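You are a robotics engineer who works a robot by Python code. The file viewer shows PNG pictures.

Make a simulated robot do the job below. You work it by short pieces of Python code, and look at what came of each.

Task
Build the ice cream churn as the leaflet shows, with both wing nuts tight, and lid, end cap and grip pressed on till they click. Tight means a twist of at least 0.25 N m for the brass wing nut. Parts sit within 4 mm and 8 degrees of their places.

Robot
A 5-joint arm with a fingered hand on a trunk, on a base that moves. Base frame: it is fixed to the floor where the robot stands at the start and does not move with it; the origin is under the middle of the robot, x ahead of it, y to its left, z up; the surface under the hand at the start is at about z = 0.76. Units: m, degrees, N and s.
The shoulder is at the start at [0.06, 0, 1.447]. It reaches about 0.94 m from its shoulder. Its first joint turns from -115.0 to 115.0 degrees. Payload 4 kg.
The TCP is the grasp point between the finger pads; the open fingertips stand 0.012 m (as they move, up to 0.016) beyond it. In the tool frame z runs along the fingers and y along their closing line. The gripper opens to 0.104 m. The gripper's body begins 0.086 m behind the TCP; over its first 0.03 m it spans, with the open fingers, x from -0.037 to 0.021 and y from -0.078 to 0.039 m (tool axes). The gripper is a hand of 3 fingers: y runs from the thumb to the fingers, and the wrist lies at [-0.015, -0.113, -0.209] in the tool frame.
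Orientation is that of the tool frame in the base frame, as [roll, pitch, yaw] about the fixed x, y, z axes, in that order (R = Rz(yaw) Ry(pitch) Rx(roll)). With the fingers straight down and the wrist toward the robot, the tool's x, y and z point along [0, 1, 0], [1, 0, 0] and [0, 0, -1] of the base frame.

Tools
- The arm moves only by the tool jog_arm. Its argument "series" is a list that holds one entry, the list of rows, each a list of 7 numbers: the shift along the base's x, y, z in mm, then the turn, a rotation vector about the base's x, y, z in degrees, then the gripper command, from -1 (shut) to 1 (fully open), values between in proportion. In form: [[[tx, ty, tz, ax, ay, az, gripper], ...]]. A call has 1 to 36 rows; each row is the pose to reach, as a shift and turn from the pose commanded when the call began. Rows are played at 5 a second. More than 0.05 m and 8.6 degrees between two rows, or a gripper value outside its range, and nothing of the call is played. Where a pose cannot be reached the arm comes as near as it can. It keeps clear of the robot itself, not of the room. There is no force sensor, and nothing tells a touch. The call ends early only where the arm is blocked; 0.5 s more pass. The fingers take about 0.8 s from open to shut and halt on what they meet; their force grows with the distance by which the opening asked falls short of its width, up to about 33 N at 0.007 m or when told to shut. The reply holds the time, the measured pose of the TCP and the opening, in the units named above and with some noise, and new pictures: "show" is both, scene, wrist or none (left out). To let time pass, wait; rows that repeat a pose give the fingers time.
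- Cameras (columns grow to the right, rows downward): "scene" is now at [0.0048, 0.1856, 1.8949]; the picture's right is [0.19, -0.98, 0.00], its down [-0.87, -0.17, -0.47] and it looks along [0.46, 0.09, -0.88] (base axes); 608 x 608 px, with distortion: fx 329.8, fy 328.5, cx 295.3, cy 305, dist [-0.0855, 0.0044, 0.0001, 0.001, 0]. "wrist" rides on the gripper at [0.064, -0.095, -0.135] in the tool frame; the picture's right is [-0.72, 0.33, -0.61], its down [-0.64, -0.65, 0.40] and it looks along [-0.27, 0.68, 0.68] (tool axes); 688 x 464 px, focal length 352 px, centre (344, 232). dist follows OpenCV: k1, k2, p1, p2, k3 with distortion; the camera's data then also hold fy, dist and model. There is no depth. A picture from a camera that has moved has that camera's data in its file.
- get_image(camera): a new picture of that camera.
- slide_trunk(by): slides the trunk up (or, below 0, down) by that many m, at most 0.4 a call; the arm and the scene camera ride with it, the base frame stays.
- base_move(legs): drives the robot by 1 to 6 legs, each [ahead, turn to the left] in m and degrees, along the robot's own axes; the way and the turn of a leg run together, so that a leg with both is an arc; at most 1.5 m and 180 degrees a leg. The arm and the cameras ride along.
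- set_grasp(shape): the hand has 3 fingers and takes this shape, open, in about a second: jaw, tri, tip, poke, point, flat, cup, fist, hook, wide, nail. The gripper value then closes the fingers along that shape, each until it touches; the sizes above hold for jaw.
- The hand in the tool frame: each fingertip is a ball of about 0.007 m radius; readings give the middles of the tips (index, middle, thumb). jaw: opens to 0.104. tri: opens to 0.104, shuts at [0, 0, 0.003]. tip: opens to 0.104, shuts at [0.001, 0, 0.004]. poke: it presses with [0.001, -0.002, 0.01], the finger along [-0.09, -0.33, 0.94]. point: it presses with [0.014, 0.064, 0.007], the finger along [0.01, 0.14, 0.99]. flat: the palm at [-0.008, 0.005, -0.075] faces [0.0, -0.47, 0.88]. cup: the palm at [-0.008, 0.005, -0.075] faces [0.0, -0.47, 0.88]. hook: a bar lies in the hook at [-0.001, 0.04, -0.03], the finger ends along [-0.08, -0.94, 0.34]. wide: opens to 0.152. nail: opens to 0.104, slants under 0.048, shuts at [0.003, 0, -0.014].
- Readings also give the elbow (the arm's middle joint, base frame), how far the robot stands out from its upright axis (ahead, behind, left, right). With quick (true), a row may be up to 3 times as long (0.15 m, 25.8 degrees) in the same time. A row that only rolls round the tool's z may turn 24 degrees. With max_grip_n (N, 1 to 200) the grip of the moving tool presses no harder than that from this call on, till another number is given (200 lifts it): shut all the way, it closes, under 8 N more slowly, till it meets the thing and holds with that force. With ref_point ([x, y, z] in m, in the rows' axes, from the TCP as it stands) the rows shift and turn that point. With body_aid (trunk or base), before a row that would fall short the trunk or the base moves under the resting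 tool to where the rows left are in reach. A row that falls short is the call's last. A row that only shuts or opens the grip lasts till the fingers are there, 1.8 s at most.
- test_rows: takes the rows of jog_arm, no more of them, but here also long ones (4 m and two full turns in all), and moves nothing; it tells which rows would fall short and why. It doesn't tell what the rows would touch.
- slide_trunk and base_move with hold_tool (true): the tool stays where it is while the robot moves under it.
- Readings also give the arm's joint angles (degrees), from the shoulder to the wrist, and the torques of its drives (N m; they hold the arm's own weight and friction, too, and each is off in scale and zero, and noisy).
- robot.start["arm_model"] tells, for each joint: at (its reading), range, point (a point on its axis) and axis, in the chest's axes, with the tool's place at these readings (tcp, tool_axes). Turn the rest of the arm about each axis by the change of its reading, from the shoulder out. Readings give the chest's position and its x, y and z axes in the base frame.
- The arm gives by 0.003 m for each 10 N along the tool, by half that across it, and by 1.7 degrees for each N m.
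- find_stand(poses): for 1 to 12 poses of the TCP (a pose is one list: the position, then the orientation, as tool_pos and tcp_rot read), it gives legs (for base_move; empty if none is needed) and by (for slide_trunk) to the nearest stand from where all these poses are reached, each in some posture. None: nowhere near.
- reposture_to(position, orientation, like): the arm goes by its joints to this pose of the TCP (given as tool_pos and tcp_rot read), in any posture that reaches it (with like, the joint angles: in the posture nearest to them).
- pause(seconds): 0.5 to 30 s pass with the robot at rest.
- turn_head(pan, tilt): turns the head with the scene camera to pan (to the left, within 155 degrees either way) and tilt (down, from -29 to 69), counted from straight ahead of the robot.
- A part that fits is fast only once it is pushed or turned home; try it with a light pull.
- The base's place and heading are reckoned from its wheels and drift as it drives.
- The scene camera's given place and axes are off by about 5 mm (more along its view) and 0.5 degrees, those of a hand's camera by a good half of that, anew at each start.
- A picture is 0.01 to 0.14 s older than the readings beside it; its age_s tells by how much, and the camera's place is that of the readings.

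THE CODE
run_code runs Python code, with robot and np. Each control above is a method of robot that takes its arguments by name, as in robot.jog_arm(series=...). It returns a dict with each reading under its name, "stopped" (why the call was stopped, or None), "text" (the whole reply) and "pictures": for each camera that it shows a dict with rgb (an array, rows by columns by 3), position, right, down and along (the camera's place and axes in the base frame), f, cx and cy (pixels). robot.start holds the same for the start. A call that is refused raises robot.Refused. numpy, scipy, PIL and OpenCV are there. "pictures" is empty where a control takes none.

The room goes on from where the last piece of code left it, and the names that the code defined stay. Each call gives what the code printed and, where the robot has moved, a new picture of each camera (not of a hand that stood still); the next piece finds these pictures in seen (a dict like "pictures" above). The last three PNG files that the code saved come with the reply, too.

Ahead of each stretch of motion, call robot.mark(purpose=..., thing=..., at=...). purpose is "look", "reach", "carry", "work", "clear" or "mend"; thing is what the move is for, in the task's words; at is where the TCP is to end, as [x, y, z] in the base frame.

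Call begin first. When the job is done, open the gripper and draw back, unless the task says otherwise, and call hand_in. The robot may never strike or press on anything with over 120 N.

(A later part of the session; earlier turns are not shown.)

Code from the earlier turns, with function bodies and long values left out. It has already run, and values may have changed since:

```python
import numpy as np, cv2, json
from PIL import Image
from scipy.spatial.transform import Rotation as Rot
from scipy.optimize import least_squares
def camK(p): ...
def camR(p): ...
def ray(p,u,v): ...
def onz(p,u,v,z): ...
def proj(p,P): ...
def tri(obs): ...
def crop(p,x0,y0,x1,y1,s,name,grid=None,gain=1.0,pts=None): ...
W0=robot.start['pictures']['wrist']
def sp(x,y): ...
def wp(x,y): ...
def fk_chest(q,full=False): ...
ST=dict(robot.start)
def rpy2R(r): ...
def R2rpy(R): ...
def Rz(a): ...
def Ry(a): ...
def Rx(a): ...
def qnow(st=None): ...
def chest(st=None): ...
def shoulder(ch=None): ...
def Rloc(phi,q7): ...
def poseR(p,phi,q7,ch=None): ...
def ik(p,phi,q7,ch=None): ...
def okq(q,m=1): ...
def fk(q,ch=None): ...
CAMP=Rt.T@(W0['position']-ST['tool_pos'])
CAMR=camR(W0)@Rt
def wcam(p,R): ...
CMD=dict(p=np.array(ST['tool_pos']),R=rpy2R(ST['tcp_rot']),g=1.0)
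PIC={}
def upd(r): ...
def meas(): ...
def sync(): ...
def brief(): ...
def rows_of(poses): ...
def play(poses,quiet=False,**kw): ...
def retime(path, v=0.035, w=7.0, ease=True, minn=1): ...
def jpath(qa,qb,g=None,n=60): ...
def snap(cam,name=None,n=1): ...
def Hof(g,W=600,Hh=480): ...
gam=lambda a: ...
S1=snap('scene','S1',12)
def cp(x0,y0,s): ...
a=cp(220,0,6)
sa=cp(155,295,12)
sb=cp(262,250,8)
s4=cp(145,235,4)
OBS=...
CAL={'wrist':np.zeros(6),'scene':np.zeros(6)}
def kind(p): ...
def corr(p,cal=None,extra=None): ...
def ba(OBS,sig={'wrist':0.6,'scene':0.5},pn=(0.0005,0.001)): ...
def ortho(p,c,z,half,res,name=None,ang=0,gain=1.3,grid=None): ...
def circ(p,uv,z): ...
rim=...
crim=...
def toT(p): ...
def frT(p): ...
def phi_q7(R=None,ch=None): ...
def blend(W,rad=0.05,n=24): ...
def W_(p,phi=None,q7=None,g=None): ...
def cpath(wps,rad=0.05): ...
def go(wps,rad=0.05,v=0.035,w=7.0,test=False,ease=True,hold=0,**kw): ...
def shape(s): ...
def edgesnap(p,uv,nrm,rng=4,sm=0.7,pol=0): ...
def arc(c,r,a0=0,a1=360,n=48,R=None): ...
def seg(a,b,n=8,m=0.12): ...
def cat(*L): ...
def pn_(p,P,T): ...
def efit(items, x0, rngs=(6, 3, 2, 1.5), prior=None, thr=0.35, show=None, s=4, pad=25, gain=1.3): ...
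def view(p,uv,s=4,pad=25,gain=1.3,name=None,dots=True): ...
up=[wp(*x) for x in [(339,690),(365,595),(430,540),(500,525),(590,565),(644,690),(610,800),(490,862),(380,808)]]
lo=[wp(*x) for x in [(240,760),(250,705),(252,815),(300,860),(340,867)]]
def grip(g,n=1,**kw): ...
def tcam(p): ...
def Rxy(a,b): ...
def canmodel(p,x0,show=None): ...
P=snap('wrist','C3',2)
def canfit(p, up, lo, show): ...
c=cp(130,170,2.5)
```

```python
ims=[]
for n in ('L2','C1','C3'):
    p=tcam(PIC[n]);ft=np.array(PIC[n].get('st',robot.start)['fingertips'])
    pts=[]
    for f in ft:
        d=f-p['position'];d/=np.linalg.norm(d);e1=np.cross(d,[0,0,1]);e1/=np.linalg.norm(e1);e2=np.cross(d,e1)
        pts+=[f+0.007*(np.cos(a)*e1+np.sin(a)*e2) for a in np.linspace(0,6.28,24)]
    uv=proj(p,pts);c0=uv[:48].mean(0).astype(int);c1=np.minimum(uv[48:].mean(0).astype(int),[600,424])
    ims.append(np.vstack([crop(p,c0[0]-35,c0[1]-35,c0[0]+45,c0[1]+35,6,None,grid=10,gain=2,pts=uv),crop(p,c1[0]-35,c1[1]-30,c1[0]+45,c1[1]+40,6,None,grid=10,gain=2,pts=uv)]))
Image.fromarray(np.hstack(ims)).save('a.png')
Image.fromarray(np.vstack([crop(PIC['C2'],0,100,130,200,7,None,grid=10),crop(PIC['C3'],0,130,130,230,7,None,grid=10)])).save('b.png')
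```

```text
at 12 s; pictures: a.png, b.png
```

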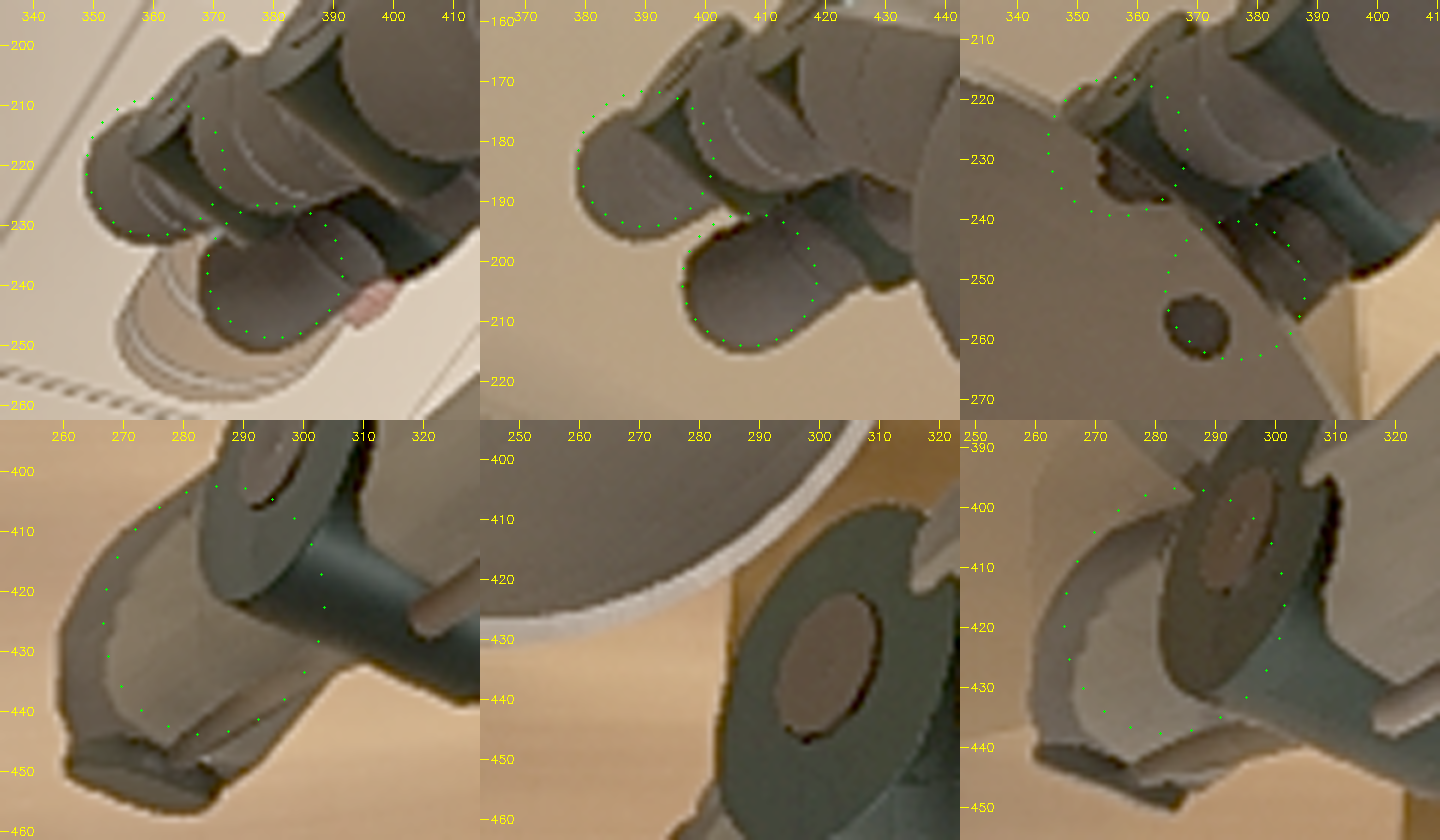

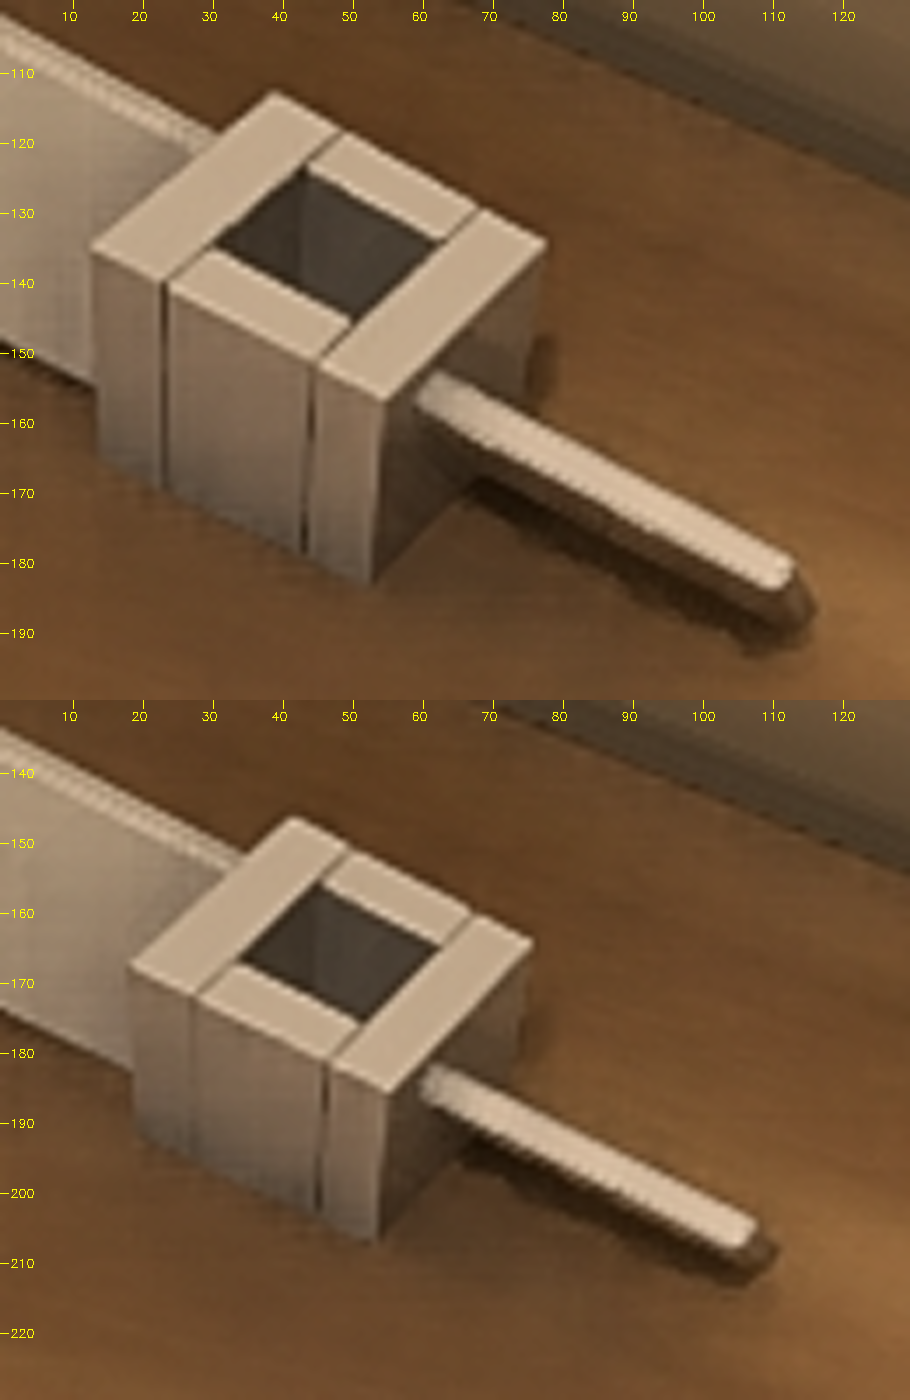

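```python
c1=cp(0,170,10);c2=cp(0,100,7);c3=lambda x,y:cp(0,130,7)(x,y-700)
for k,(a1,a2,a3) in {'p3a':((318,183),(276,91),(294,815)),'p3b':((618,329),(548,243),(533,943)),'p3c':((432,532),(386,402),(388,1092)),'p3d':((116,388),(90,246),(129,963)),'p3e':((424,692),(372,586),(380,1243)),'p3t':((882,706),(779,591),(742,1250))}.items():
    OBS[k]=[('C1',*c1(*a1)),('C2',*c2(*a2)),('C3',*c3(*a3))]
TIPS=[(np.array([0.0063,0.0583,0.0034]),359.6,222.0),(np.array([-0.011,0.059,0.0034]),379.3,239.9),(np.array(PIC['C1']['st']['fingertips'][0]),389.4,185.6),(np.array(PIC['C1']['st']['fingertips'][1]),407.1,204.2)]
OBS['p3hole']=[('C1',*c1(375,357)),('S1',*sb(779,167))]
OBS['tblBR']=[('C1',*wp(602,506)),('S1',*sb(1238,103))]
OBS['tbl2']=[('C1',*wp(709,449)),('S1',*s4(1127,58))]
def ba(OBS,sig={'wrist':0.5,'scene':0.5},pn=(0.0004,0.0008),extra=None,verbose=True,base={}):
    names=list(OBS);pics=sorted({o[0] for v in OBS.values() for o in v})
    X0=np.array([tri([(corr(PIC[n]),u,v) for n,u,v in OBS[k]])[0] for k in names])
    TC=dict(position=CAMP,right=CAMR[0],down=CAMR[1],along=CAMR[2],f=352.2,cx=344.,cy=232.,rgb=W0['rgb'])
    def un(x): return {'wrist':x[:6],'scene':x[6:12]},x[12:12+6*len(pics)].reshape(-1,6),x[12+6*len(pics):].reshape(-1,3)
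    def f(x):
        cal,E,X=un(x)
        C={n:corr(PIC[n],cal,E[i]) for i,n in enumerate(pics)}
        r=[x[:3]/0.003,x[3:6]/0.005,x[6:9]/0.005,x[9:12]/0.009,(E[:,:3]/pn[0]).ravel(),(E[:,3:]/pn[1]).ravel()]
        tc=corr(TC,cal)
        for P,u,v in TIPS: r.append((proj(tc,P)[0]-[u,v])/0.7)
        for n in pics:
            L=[(i,u,v) for i,k in enumerate(names) for m,u,v in OBS[k] if m==n]
            r.append(((proj(C[n],X[[l[0] for l in L]])-[l[1:] for l in L])/sig[kind(PIC[n])]).ravel())
        if extra: r.append(extra(dict(zip(names,X))))
        return np.concatenate(r)
    s=least_squares(f,np.concatenate([CAL['wrist'],CAL['scene'],np.zeros(6*len(pics)),X0.ravel()]),x_scale=0.002,loss='soft_l1')
    x=s.x;cov=np.sqrt(np.diag(np.linalg.inv(s.jac.T@s.jac)));cal,E,X=un(x)
    print('wrist',x[:6],cov[:6]);print('scene',x[6:12],cov[6:12]);print({n:np.round(e*1e3,1).tolist() for n,e in zip(pics,E)})
    C={n:corr(PIC[n],cal,E[i]) for i,n in enumerate(pics)}
    print([np.round(proj(corr(TC,cal),P)[0]-[u,v],1) for P,u,v in TIPS])
    if verbose:
        for k,P in zip(names,X):
            if verbose is True or k in verbose: print(k,P,[(n,*np.round(proj(C[n],P)[0]-[u,v],1).tolist()) for n,u,v in OBS[k]])
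    return cal,dict(zip(names,X))
cal,XP=ba(OBS)
```

```text
wrist [-0.0007 -0.0012 -0.0008 -0.0021 -0.0007 -0.0008] [0.0008 0.001  0.0018 0.0041 0.0033 0.0031]
scene [ 0.0037 -0.0013 -0.0012 -0.0085  0.0038 -0.0052] [0.0046 0.0047 0.004  0.0041 0.0042 0.0046]
{'C1': [-0.5, -0.1, -0.4, 0.1, -0.9, 0.1], 'C2': [0.2, -0.0, 0.2, -0.0, 0.3, 0.1], 'C3': [0.2, 0.1, 0.1, -0.1, 0.2, -0.1], 'L1': [-0.2, -0.1, 0.0, -0.1, -0.3, 0.0], 'L2': [-0.0, 0.1, 0.0, 0.0, 0.0, 0.0], 'S1': [0.0, -0.0, -0.0, -0.0, 0.0, -0.0], 'W0': [0.2, 0.0, -0.1, 0.0, 0.3, -0.1]}
[array([0.1, 0.3]), array([ 0.3, -0.4]), array([ 0. , -0.7]), array([-0.4,  0.8])]
washer [0.4784 0.2596 0.7627] [('W0', 0.2, -0.2), ('L1', -0.1, 0.3), ('S1', 0.0, -0.5)]
leafBL [0.3111 0.1603 0.7623] [('W0', 0.0, 0.0), ('L1', 0.0, -0.1), ('S1', 0.1, 0.8)]
leafTL [0.4599 0.194  1.0248] [('L1', -0.0, -0.0), ('S1', 0.1, -0.0)]
g02 [0.3575 0.161  0.8491] [('W0', -0.1, 0.6), ('L1', -0.1, -0.5)]
g03 [0.3174 0.152  0.7644] [('W0', -0.0, 0.6), ('L1', -0.1, -0.4)]
g01 [0.4058 0.1723 0.9177] [('W0', 0.1, -0.5), ('L1', 0.0, 0.4)]
barRB [0.2675 0.1462 0.7648] [('W0', 0.0, -0.0), ('L1', 0.0, 0.0)]
barL [0.2053 0.3993 0.7673] [('W0', 0.1, -0.0), ('S1', -0.0, 0.3)]
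barM [0.2256 0.2797 0.7661] [('W0', 0.0, -0.0), ('S1', -0.0, 0.2)]
barLB [0.2218 0.4214 0.7624] [('W0', 0.0, -0.0), ('S1', -0.0, 0.1)]
p1hole [0.4459 0.3256 0.791 ] [('L1', -0.0, 0.0), ('S1', 0.0, -0.1)]
p1tip [0.4895 0.3231 0.7843] [('L1', 0.0, 0.2), ('W0', 0.1, -0.4), ('S1', 0.0, 0.1)]
lidhole [0.6305 0.5163 0.7837] [('W0', 0.0, 0.0), ('S1', -0.0, 0.0)]
studRbase [0.4094 0.4346 0.9088] [('W0', -0.1, -0.0), ('S1', 0.3, -0.3)]
studRtop [0.4058 0.4316 0.9826] [('W0', -0.0, -0.0), ('S1', 0.1, -0.1)]
pAcorner [0.3725 0.2361 0.8801] [('W0', 0.1, 0.1), ('L1', -0.1, 0.0), ('S1', -0.2, -0.7)]
pBtabR [0.688  0.3454 0.8806] [('W0', 0.1, -0.1), ('L1', -0.0, 0.1)]
pBtabL [0.6639 0.3603 0.8828] [('W0', -0.0, 0.1), ('L1', 0.0, -0.1)]
pBcorner [0.7222 0.3337 0.8782] [('W0', -0.0, 0.0), ('L1', 0.0, -0.0)]
spacerN [ 0.3144 -0.0618  0.8173] [('L2', 0.0, 0.0), ('S1', -0.1, -0.0)]
g10 [0.4624 0.083  1.0021] [('L1', -0.0, 0.0), ('L2', 0.0, -0.0)]
g11 [0.4237 0.0752 0.9222] [('L1', 0.0, -0.1), ('L2', -0.0, 0.1)]
g12 [0.3804 0.0656 0.8467] [('L1', 0.2, -1.5), ('L2', 0.0, 0.9)]
g13 [0.3385 0.0544 0.7733] [('L1', -0.2, 1.8), ('L2', -0.0, -1.4)]
p3a [0.7835 0.0764 0.7914] [('C1', -0.1, 0.1), ('C2', 0.2, 0.1), ('C3', -0.1, -0.2)]
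p3b [0.7838 0.0544 0.7916] [('C1', -0.1, 0.1), ('C2', -0.1, 0.1), ('C3', 0.2, -0.1)]
p3c [0.7627 0.0542 0.7896] [('C1', 0.1, -0.1), ('C2', -0.2, -0.1), ('C3', 0.1, 0.2)]
p3d [0.7617 0.0758 0.7908] [('C1', -0.4, -0.1), ('C2', 0.2, -0.0), ('C3', 0.0, 0.1)]
p3e [0.7617 0.0532 0.7605] [('C1', 0.3, 0.0), ('C2', 0.0, -0.1), ('C3', -0.3, 0.0)]
p3t [0.767  0.023  0.7863] [('C1', -0.3, -0.1), ('C2', 0.1, 0.0), ('C3', 0.1, 0.1)]
p3hole [0.7716 0.0643 0.794 ] [('C1', 0.0, -0.1), ('S1', 0.1, 0.3)]
tblBR [ 0.893  -0.1775  0.7502] [('C1', 0.1, -0.0), ('S1', -0.1, 0.2)]
tbl2 [ 0.8848 -0.1816  0.8617] [('C1', -0.0, 0.1), ('S1', -0.1, -0.6)]
at 12 s; pictures: none, as the robot has not moved
```

```python
CAL.update(cal);ZT=0.760
S=corr(S1);C1=corr(PIC['C1']);L2c=corr(PIC['L2'])
def cres(p,pts,c,rad,R=np.eye(3)):
    r=[]
    for u,v in pts:
        o,d=ray(p,u,v);n=R[:,2];t=((c-o)@n)/(d@n);X=o+d*t;r.append((np.linalg.norm(X-c)-rad)/t*350)
    return r
l2=[wp(*x) for x in [(602,160),(615,143),(645,140),(690,170),(716,215),(610,185)]]
s=least_squares(lambda x:np.r_[cres(C1,up,x[:3],x[3]),cres(S,crim,x[:3],x[3]-0.001),cres(L2c,l2,x[:3],x[3]-0.001)],[0.71,-0.1,0.9,0.05]);print(s.x,np.round(s.fun,1))
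for z in(0.76,0.77,0.78):print(circ(C1,lo,z))
for z in(0.775,0.78,0.785,0.79):print(onz(C1,192.7,365.5,z))
crop(PIC['C1'],110,250,330,440,6,'a.png',grid=10,gain=1.8,pts=proj(C1,np.vstack([arc(s.x[:3],s.x[3])[0],arc([*s.x[:2],ZT],s.x[3])[0]])));
```

```text
[ 0.7042 -0.0993  0.9164  0.0488] [-0.2  0.9 -0.1  0.4 -0.2 -0.5  0.   0.2 -0.2  0.3  0.1  0.1  0.4  0.4  0.4  0.5  0.6  0.3  0.1  0.5 -1.9 -0.5  0.9 -0.4 -0.8]
(array([ 0.7095, -0.1029,  0.053 ]), array([-0.5,  0.3,  0.1,  0.5, -0.3]))
(array([ 0.7073, -0.1007,  0.0515]), array([-0.5,  0.3,  0.1,  0.5, -0.3]))
(array([ 0.7051, -0.0985,  0.05  ]), array([-0.5,  0.3,  0.1,  0.4, -0.3]))
[ 0.7096 -0.1042  0.775 ]
[ 0.7085 -0.103   0.78  ]
[ 0.7073 -0.1019  0.785 ]
[ 0.7062 -0.1007  0.79  ]
at 12 s; pictures: a.png
```

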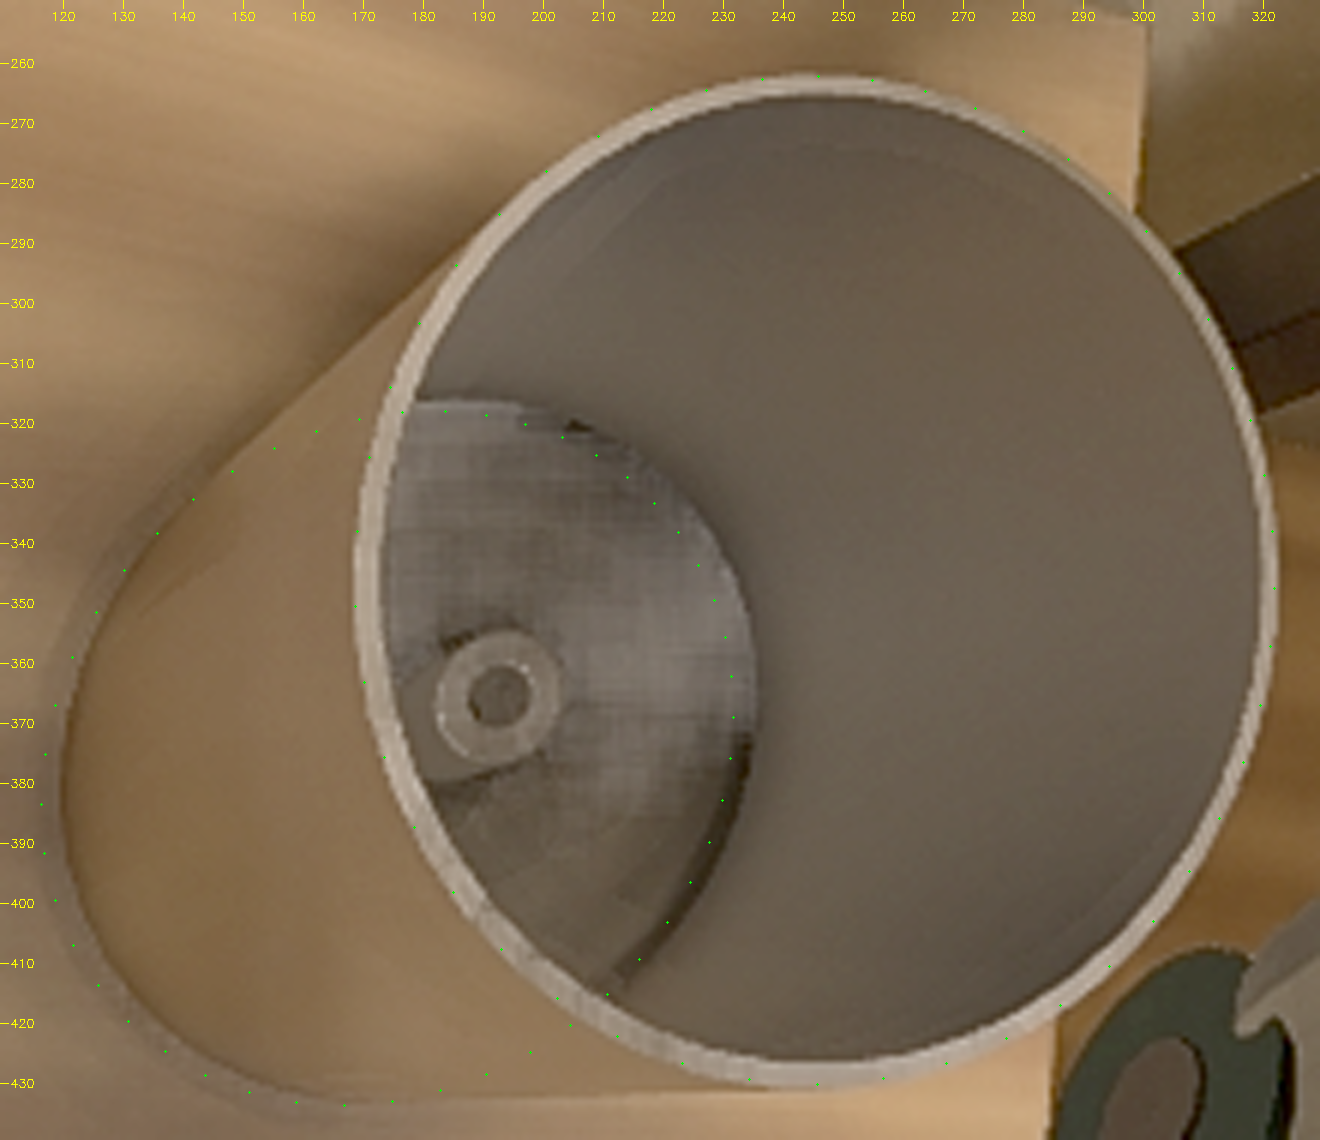

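```python
def canfit(p,up,lo):
    f=lambda x:np.r_[cres(p,up,x[:3],0.048,Rxy(x[3],x[4])),cres(p,lo,x[:3]+Rxy(x[3],x[4])@[0,0,0.150],0.050,Rxy(x[3],x[4]))]
    s=least_squares(f,[0,0,-0.01,0,0]);print(s.x,np.degrees(s.x[3:]),np.round(s.fun,1),'bottom',s.x[:3]+Rxy(*s.x[3:])@[0,0,0.150]);return s.x
c=cp(130,170,2.5)
x2=canfit(tcam(PIC['C2']),[c(*x) for x in[(325,260),(350,160),(420,85),(490,70),(570,88),(345,410),(400,510),(700,205)]],[c(*x) for x in[(58,470),(80,380),(70,545),(120,620),(190,652)]])
x3=canfit(tcam(PIC['C3']),[c(x[0]-750,x[1]) for x in[(1023,290),(1050,190),(1120,120),(1190,105),(1270,122),(1050,420),(1120,530),(1408,245)]],[c(x[0]-750,x[1]) for x in[(795,520),(815,420),(808,590),(860,660),(940,687)]])
print(canfit.__name__, [circ(C1,up,z)[0] for z in (0.91,)])
```

```text
[ 0.0029 -0.0054 -0.0227 -0.0028 -0.0001] [-0.1631 -0.0064] [-0.6  0.2  0.7 -0.3 -0.5  0.3 -0.1  0.3 -0.6  1.1 -0.8  0.2  0.5] bottom [ 0.0029 -0.005   0.1273]
[ 0.0044 -0.0041 -0.0075  0.0485 -0.044 ] [ 2.7796 -2.5202] [ 0.8  0.2  0.1 -0.7 -0.8 -0.5 -0.3  0.8 -0.8  1.6 -0.5  0.4  0.2] bottom [-0.0022 -0.0113  0.1422]
canfit [array([ 0.7065, -0.1015,  0.0503])]
at 12 s; pictures: none, as the robot has not moved
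```

```python
def pq_for(d,near=(37,0)):
    # wrist pitch and roll that make the tool direction d point straight down
    d=np.array(d,float)/np.linalg.norm(d)
    return least_squares(lambda x:Rloc(*x)@d-[0,0,-1],near).x
def tcp_for(target,pt,phi,q7):
    p=np.array(target,float)
    for i in range(8): p=np.array(target)-poseR(p,phi,q7)[0]@pt
    return p
ax=Rxy(*x3[3:])[:,2];ph,q7=pq_for(ax);print(ph,q7)
bot=x3[:3]+ax*0.15
TUB=np.array([0.360,0.5445])
p1=tcp_for([*TUB,0.955],bot,ph,q7);print(p1)
go([np.array([0.705,-0.10,1.185]),W_([0.66,0.22,1.185],ph,q7),W_([p1[0],p1[1],1.185]),W_(p1)],rad=[0.05,0.2,0.04],v=0.032)
print(ST['fingertips'])
P=snap('wrist','C4',2);snap('scene','S2',4)
crop(P,0,0,688,464,2,'a.png',grid=20,gain=1.4);
```

```text
39.84506686274141 3.920418238901241
[0.3658 0.5459 1.0975]
t 19.8 tcp [0.368  0.547  1.0998] err mm [2.2 1.1 2.3] rot [-0.1 -0.1 -0.2] w 0.0918 q [-59.   57.3  95.3 -12.4   3.8] phi 39.8 tq [  0.42 -21.68  -4.2   -1.07   0.05] ch [-0.0001, 0.0003, 1.447] stop None
[[0.0051, 0.0521, 0.0047], [-0.0112, 0.0478, 0.0056], [-0.0006, -0.0588, 0.0009]]
at 20 s; pictures: scene, wrist, a.png
```

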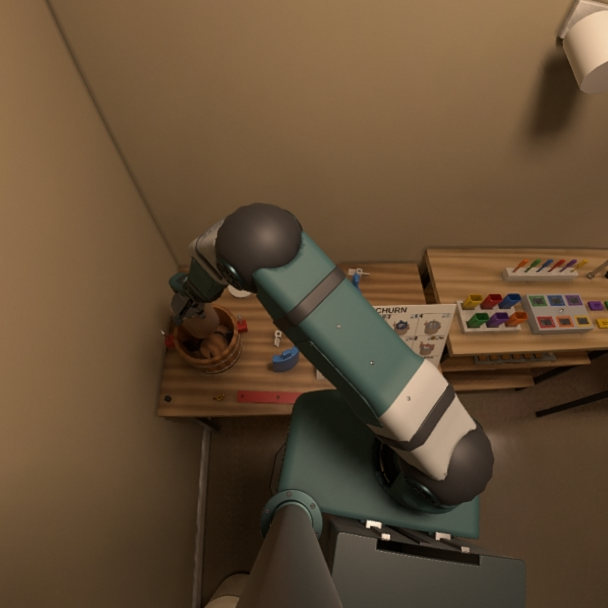

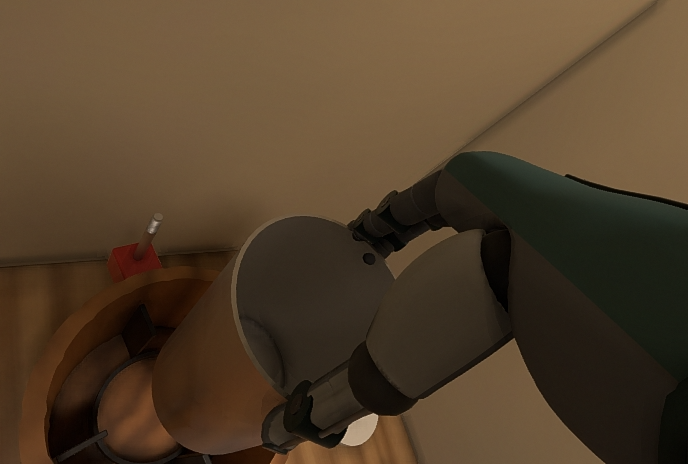

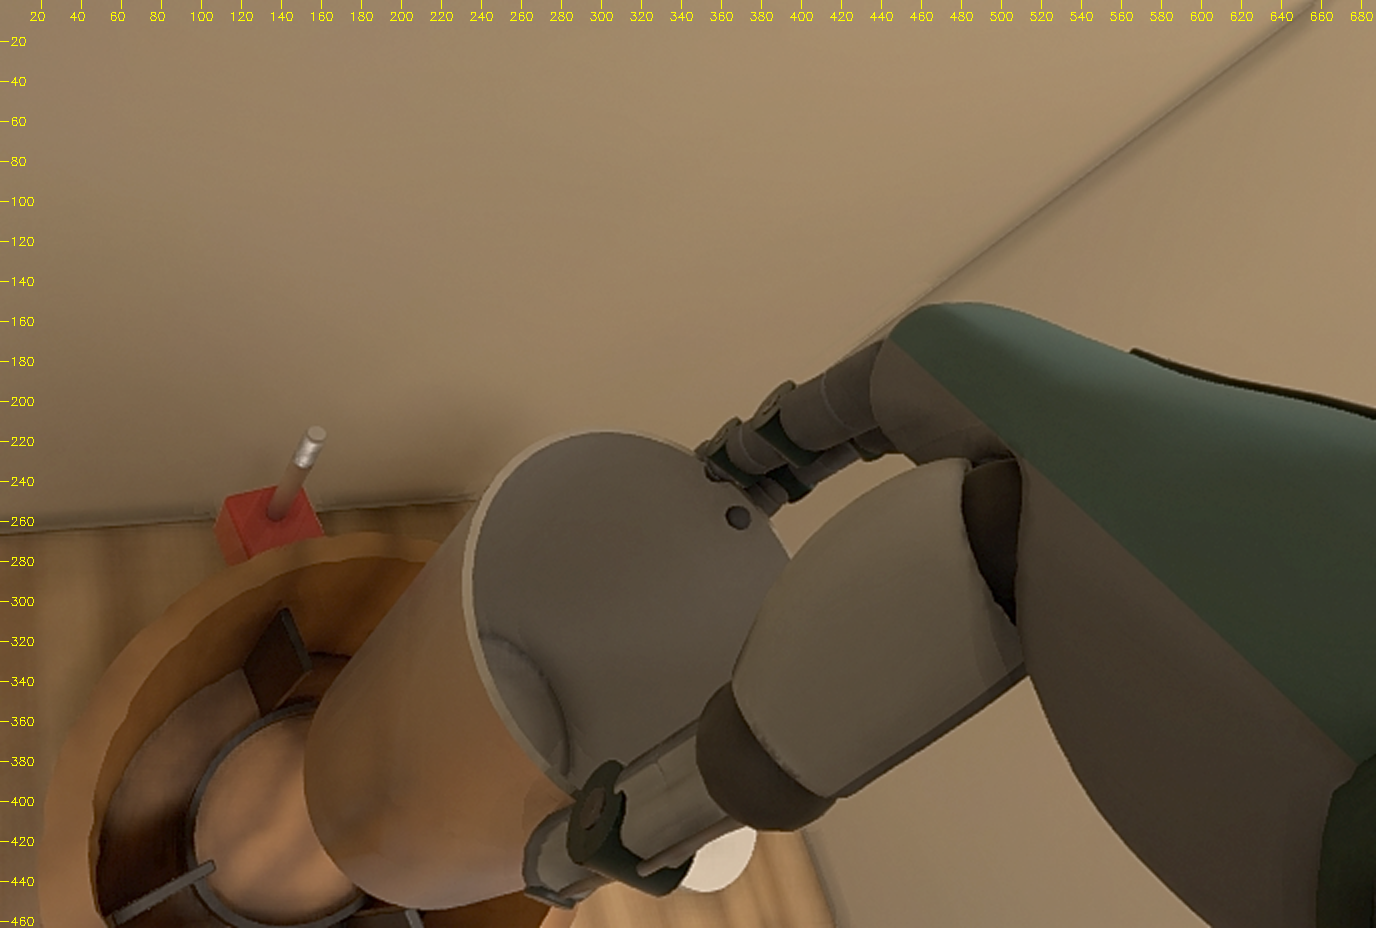

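```python
c=wp
x4=canfit(tcam(PIC['C4']),[c(*x) for x in[(472,585),(490,510),(540,452),(605,432),(680,447),(490,680),(540,755),(790,555)]],[c(*x) for x in[(304,770),(320,700),(312,825),(355,885),(420,910)]])
crop(PIC['C4'],10,195,250,464,5,'a.png',grid=10,gain=2.2);crop(PIC['S2'],150,270,260,385,10,'b.png',grid=10,gain=1.6);
```

```text
[ 0.0042 -0.0048 -0.0058  0.0656 -0.0863] [ 3.7613 -4.9462] [ 0.4 -0.6 -0.6 -0.   1.   0.9 -0.7 -0.5 -0.6  0.7 -0.3  0.1  0.6] bottom [-0.0088 -0.0146  0.1433]
at 20 s; pictures: a.png, b.png
```

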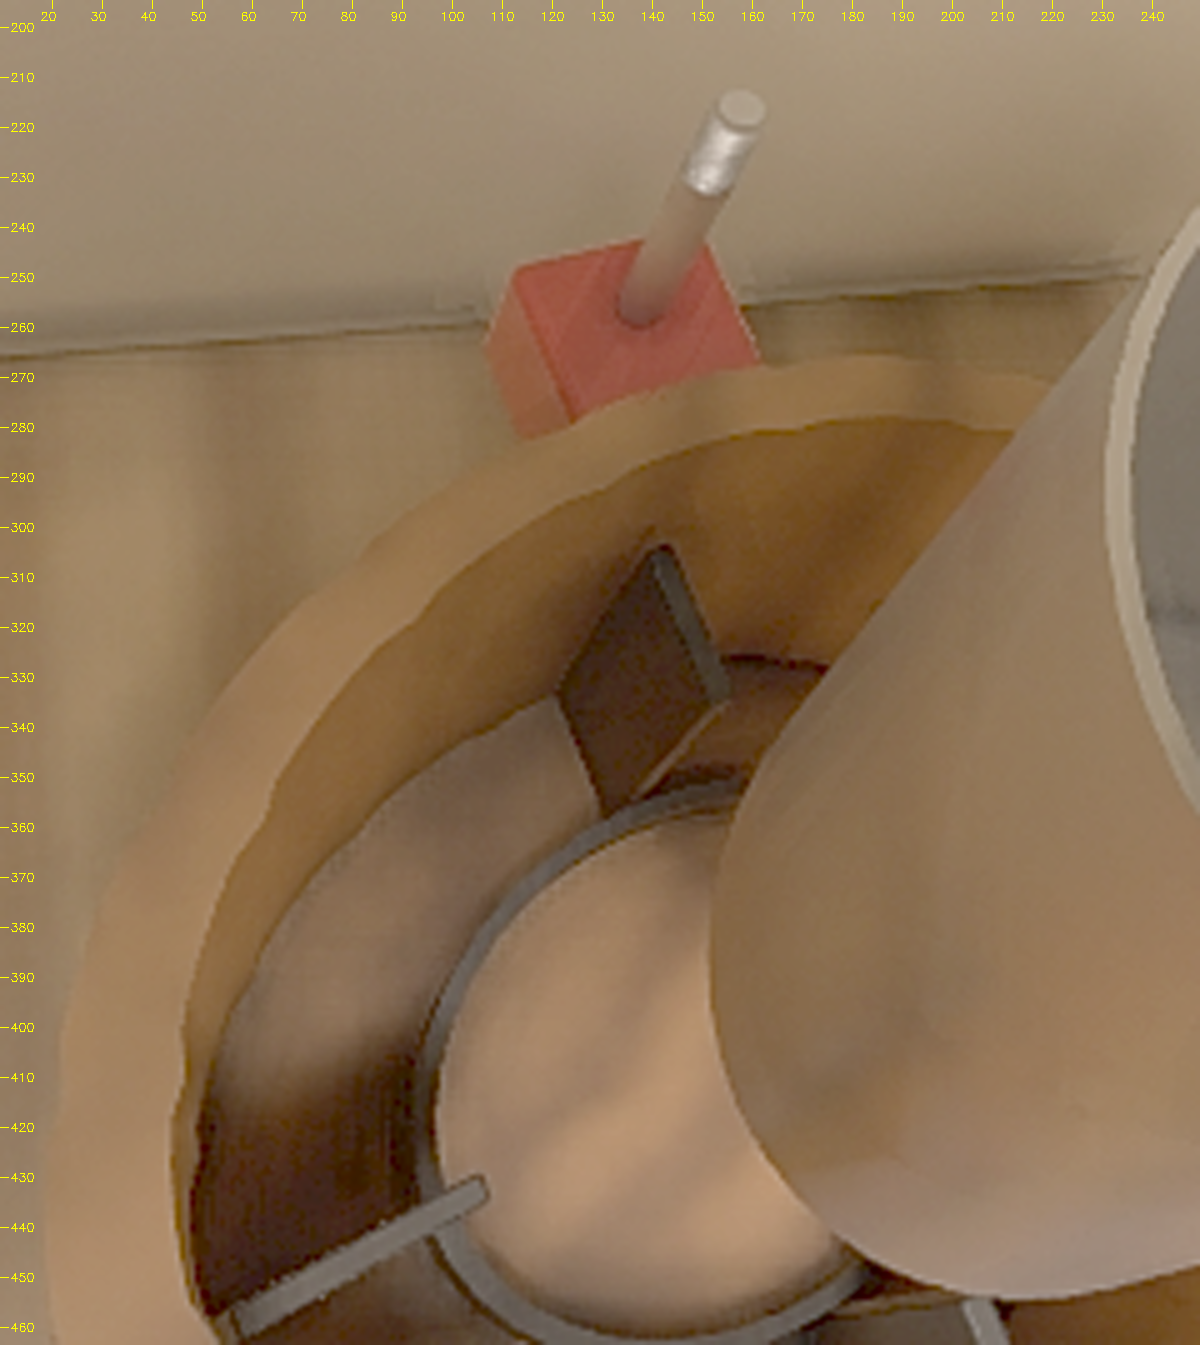

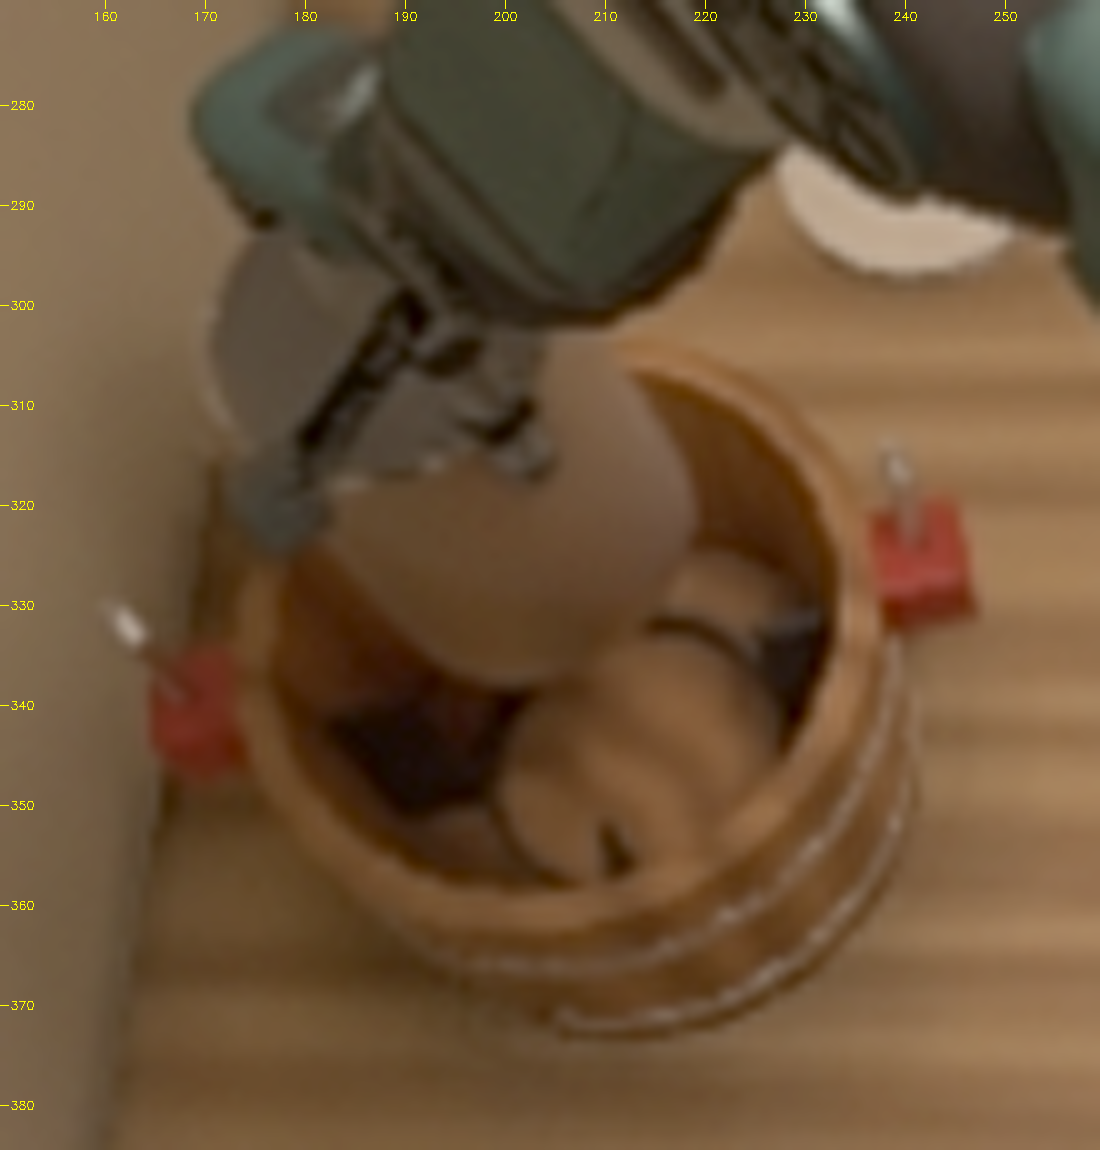

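```python
t=cp(10,195,5);C4=corr(PIC['C4']);W0c=corr(W0);S=corr(S1)
def pol(x,r,a,z): return np.array([x[0]+r*np.cos(np.radians(x[2]+a)),x[1]+r*np.sin(np.radians(x[2]+a)),z])
rim4=[t(*x) for x in [(171,1150),(185,1010),(270,800),(420,605),(620,475),(880,417),(1010,430)]]
rimo4=[t(*x) for x in [(45,1180),(75,980),(200,720),(440,490),(870,354)]]
ringi=[t(*x) for x in [(437,1110),(465,990),(540,890),(640,825),(720,808),(500,1280),(660,1336),(790,1305),(850,1260)]]
ringo=[t(*x) for x in [(413,1110),(445,980),(525,872),(630,805),(720,783),(480,1295)]]
flo=[t(*x) for x in [(555,692),(430,762),(310,880),(230,1020),(730,658),(825,668)]]
rimW=[wp(*x) for x in [(400,83),(300,38),(250,5),(470,96),(525,60),(527,10)]]
def res(x):
    zr,Ri,Ro,zf,ri,ro,zg,zd,rd,rs,zs,zb=x[3:]
    c=lambda z:np.array([x[0],x[1],z]);pr=lambda p,P,uv:proj(p,P)[0]-uv
    return np.r_[cres(C4,rim4,c(zr),Ri),cres(C4,rimo4,c(zr),Ro),cres(C4,ringi,c(zg),ri),cres(C4,ringo,c(zg),ro),cres(C4,flo,c(zf),Ri),cres(S,rim,c(zr),Ri),cres(W0c,rimW,c(zr),Ri),
      pr(C4,pol(x,rs,180,zs),t(741,108)),pr(C4,pol(x,rs,180,zb),t(640,308)),pr(C4,pol(x,rd,180,zd),t(719,699)),pr(C4,pol(x,Ri,180,zd),t(662,550)),pr(C4,pol(x,rd,270,zd),t(484,1187)),pr(C4,pol(x,Ri,270,zd),t(240,1322)),pr(C4,pol(x,rd,0,zd),t(978,1302)),
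      pr(S,pol(x,rs,0,zb),sa(1040,350)),pr(S,pol(x,rs,180,zb),sa(160,520)),pr(S,pol(x,rs,0,zs),sa(1010,245)),pr(S,pol(x,rd,180,zd),sa(440,545)),pr(S,pol(x,rd,0,zd),sa(850,455)),pr(S,pol(x,rd,270,zd),sa(665,685)),
      pr(W0c,pol(x,rs,0,zb),a(264,408)),pr(W0c,pol(x,rs,0,zs),a(462,84))]
a=cp(220,0,6)
s=least_squares(res,[0.36,0.5445,-66.8,0.908,0.093,0.104,0.772,0.053,0.057,0.785,0.84,0.056,0.121,0.982,0.908],loss='soft_l1',x_scale='jac')
print(dict(zip('x y yaw zr Ri Ro zf ri ro zg zd rd rs zs zb'.split(),np.round(s.x,4).tolist())));print(np.round(s.fun,1));print(np.sqrt(np.diag(np.linalg.inv(s.jac.T@s.jac))))
TM=s.x
p,R=meas();print('can bottom',p+R@(x4[:3]+Rxy(*x4[3:])@[0,0,0.15]),'rim',p+R@x4[:3])
```

```text
{'x': 0.358, 'y': 0.5425, 'yaw': -65.4416, 'zr': 0.91, 'Ri': 0.0922, 'Ro': 0.1056, 'zf': 0.7508, 'ri': 0.0513, 'ro': 0.0556, 'zg': 0.7825, 'zd': 0.8678, 'rd': 0.0578, 'rs': 0.1201, 'zs': 0.9812, 'zb': 0.91}
[ 1.9  1.7  0.7  0.9  0.4  0.3  0.5  0.4  0.3  0.1 -0.6 -0.3 -0.1  0.3  0.2 -0.  -0.9  0.2  0.   0.5 -0.2 -0.5  0.1  0.5  0.4 -0.1 -0.5 -0.3 -1.4 -2.7 -3.8
  0.3  0.6  1.   0.7  0.7 -0.1 -0.   0.1 -0.  -0.2 -0.6 -0.1  0.5  0.4 -0.2  0.3 -0.7  2.1  3.7 -0.5 -2.   2.   0.4  0.3  0.4 -0.3  0.3 -1.4 -2.4 -4.6 -0.8
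 -0.7 -7.2  2.7 -0.5 -2.1  0.5  0.1  1.   1.4 -0.2 -0.6  0.2  0.  -0.1  0.3  0.5  0.6 -0.1 -0.1  0.5  0.3]
[0.0005 0.0005 0.2843 0.0011 0.0004 0.0006 0.0041 0.0006 0.0007 0.0045 0.0028 0.0008 0.0005 0.001  0.0013]
can bottom [0.366  0.5392 0.9557] rim [0.3619 0.545  1.1055]
at 20 s; pictures: none, as the robot has not moved
```

```python
def res(x):
    zr,Ri,Ro,rdo,ri,ro,zg,zd,rd,rs,zs,zb=x[3:]
    c=lambda z:np.array([x[0],x[1],z]);pr=lambda p,P,uv:proj(p,P)[0]-uv
    return np.r_[cres(C4,rim4,c(zr),Ri),cres(C4,rimo4,c(zr),Ro),cres(C4,ringi,c(zg),ri),cres(C4,ringo,c(zg),ro),cres(S,rim,c(zr),Ri),cres(W0c,rimW,c(zr),Ri),
      pr(C4,pol(x,rs,180,zs),t(741,108)),pr(C4,pol(x,rs,180,zb),t(640,308)),pr(C4,pol(x,rd,180,zd),t(719,699)),pr(C4,pol(x,rdo,180,zd),t(662,550)),pr(C4,pol(x,rd,270,zd),t(484,1187)),pr(C4,pol(x,rdo,270,zd),t(240,1322)),pr(C4,pol(x,rd,0,zd),t(978,1302)),
      pr(S,pol(x,rs,0,zb),sa(1040,350)),pr(S,pol(x,rs,180,zb),sa(160,520)),pr(S,pol(x,rs,0,zs),sa(1010,245)),pr(S,pol(x,rd,180,zd),sa(440,545)),pr(S,pol(x,rd,0,zd),sa(850,455)),pr(S,pol(x,rd,270,zd),sa(665,685)),
      pr(W0c,pol(x,rs,0,zb),a(264,408)),pr(W0c,pol(x,rs,0,zs),a(462,84))]
s=least_squares(res,[0.36,0.5445,-66.8,0.908,0.093,0.104,0.09,0.053,0.057,0.785,0.84,0.056,0.121,0.982,0.908],loss='soft_l1',x_scale='jac')
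print(dict(zip('x y yaw zr Ri Ro rdo ri ro zg zd rd rs zs zb'.split(),np.round(s.x,4).tolist())));print(np.round(s.fun,1));TM=s.x
for z in(0.772,0.78,0.79):print(z,circ(C4,ringi,z)[0],circ(C4,flo,z)[0])
for z in(0.85,0.86,0.87):print(z,[onz(C4,*t(*q),z)[:2]-TM[:2] for q in[(719,699),(662,550),(484,1187),(240,1322),(978,1302)]])
print(tri([(C4,*t(741,108)),(S,*sa(82,432))]),tri([(C4,*t(640,308)),(S,*sa(160,520))]))
```

```text
{'x': 0.3572, 'y': 0.5417, 'yaw': -65.5421, 'zr': 0.9111, 'Ri': 0.0929, 'Ro': 0.1052, 'rdo': 0.0874, 'ri': 0.0508, 'ro': 0.0553, 'zg': 0.7873, 'zd': 0.8709, 'rd': 0.0573, 'rs': 0.1201, 'zs': 0.9821, 'zb': 0.9112}
[ 0.3  0.2 -0.5 -0.  -0.2 -0.1  0.2 -0.   0.   0.  -0.3  0.3  0.   0.5  0.4  0.3 -0.7  0.1 -0.3  0.1 -0.6 -0.6  0.2  0.6  0.5 -0.  -0.7  0.9  0.5  0.5 -0.4
 -0.4 -0.3 -0.5 -0.6 -0.9 -0.4  0.3  0.3 -0.3  0.2 -0.8  1.8  3.4 -0.8 -2.6  1.2 -0.1  0.4 -0.1 -0.1  0.5 -0.9 -0.5 -0.3 -0.8 -0.3 -0.1 -0.8 -0.5 -1.5  0.7
  0.3  1.   1.4 -0.  -0.4  0.3 -0.1 -0.2  0.3  0.4  0.4 -0.  -0.3  0.6  0.1]
0.772 [0.3598 0.5432 0.0522] [0.3556 0.5451 0.084 ]
0.78 [0.3581 0.5423 0.0513] [0.3539 0.5443 0.0826]
0.79 [0.3559 0.5413 0.0502] [0.3519 0.5432 0.0807]
0.85 [array([-0.0199,  0.0569]), array([-0.0322,  0.0865]), array([-0.049 , -0.0227]), array([-0.0784, -0.0362]), array([ 0.0311, -0.0538])]
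0.86 [array([-0.0219,  0.0542]), array([-0.0339,  0.083 ]), array([-0.0502, -0.0233]), array([-0.0789, -0.0364]), array([ 0.0278, -0.0536])]
0.87 [array([-0.0239,  0.0515]), array([-0.0356,  0.0796]), array([-0.0515, -0.0239]), array([-0.0794, -0.0367]), array([ 0.0245, -0.0534])]
(array([0.3064, 0.6476, 0.988 ]), [array([-0.1,  0.1]), array([-0., -0.])]) (array([0.3046, 0.6431, 0.9328]), [array([ 0.5, -2.8]), array([0.7, 0.2])])
at 20 s; pictures: none, as the robot has not moved
```

```python
TUB=np.array([0.358,0.5425])
ax=Rxy(*x4[3:])[:,2];ph,q7=pq_for(ax);bot=x4[:3]+ax*0.15;print(ph,q7)
e=np.array([0.001,0.001,0.001])
go([W_(tcp_for([*TUB,0.90],bot,ph,q7)-e,ph,q7),W_(tcp_for([*TUB,0.80],bot,ph,q7)-e)],rad=0.02,v=0.02)
print(ST['fingertips'])
P=snap('wrist','C5',3);snap('scene','S3',4)
crop(P,60,160,420,464,4,'a.png',grid=20,gain=2.2);crop(PIC['S3'],150,290,260,385,10,'b.png',grid=10,gain=1.6);
```

```text
41.01431552010198 7.531127199394396
t 22.1 tcp [0.3624 0.5431 0.9431] err mm [-0.6 -0.3 -0.1] rot [-0.1 -0.1  0.1] w 0.0916 q [-59.1  80.6  80.5 -22.1   7.4] phi 41.0 tq [  0.48 -21.72  -3.83  -1.22   0.05] ch [-0.0001, 0.0003, 1.4471] stop None
[[0.0051, 0.0521, 0.0047], [-0.0112, 0.0478, 0.0056], [-0.0017, -0.0579, 0.0006]]
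at 22 s; pictures: scene, wrist, a.png, b.png
```

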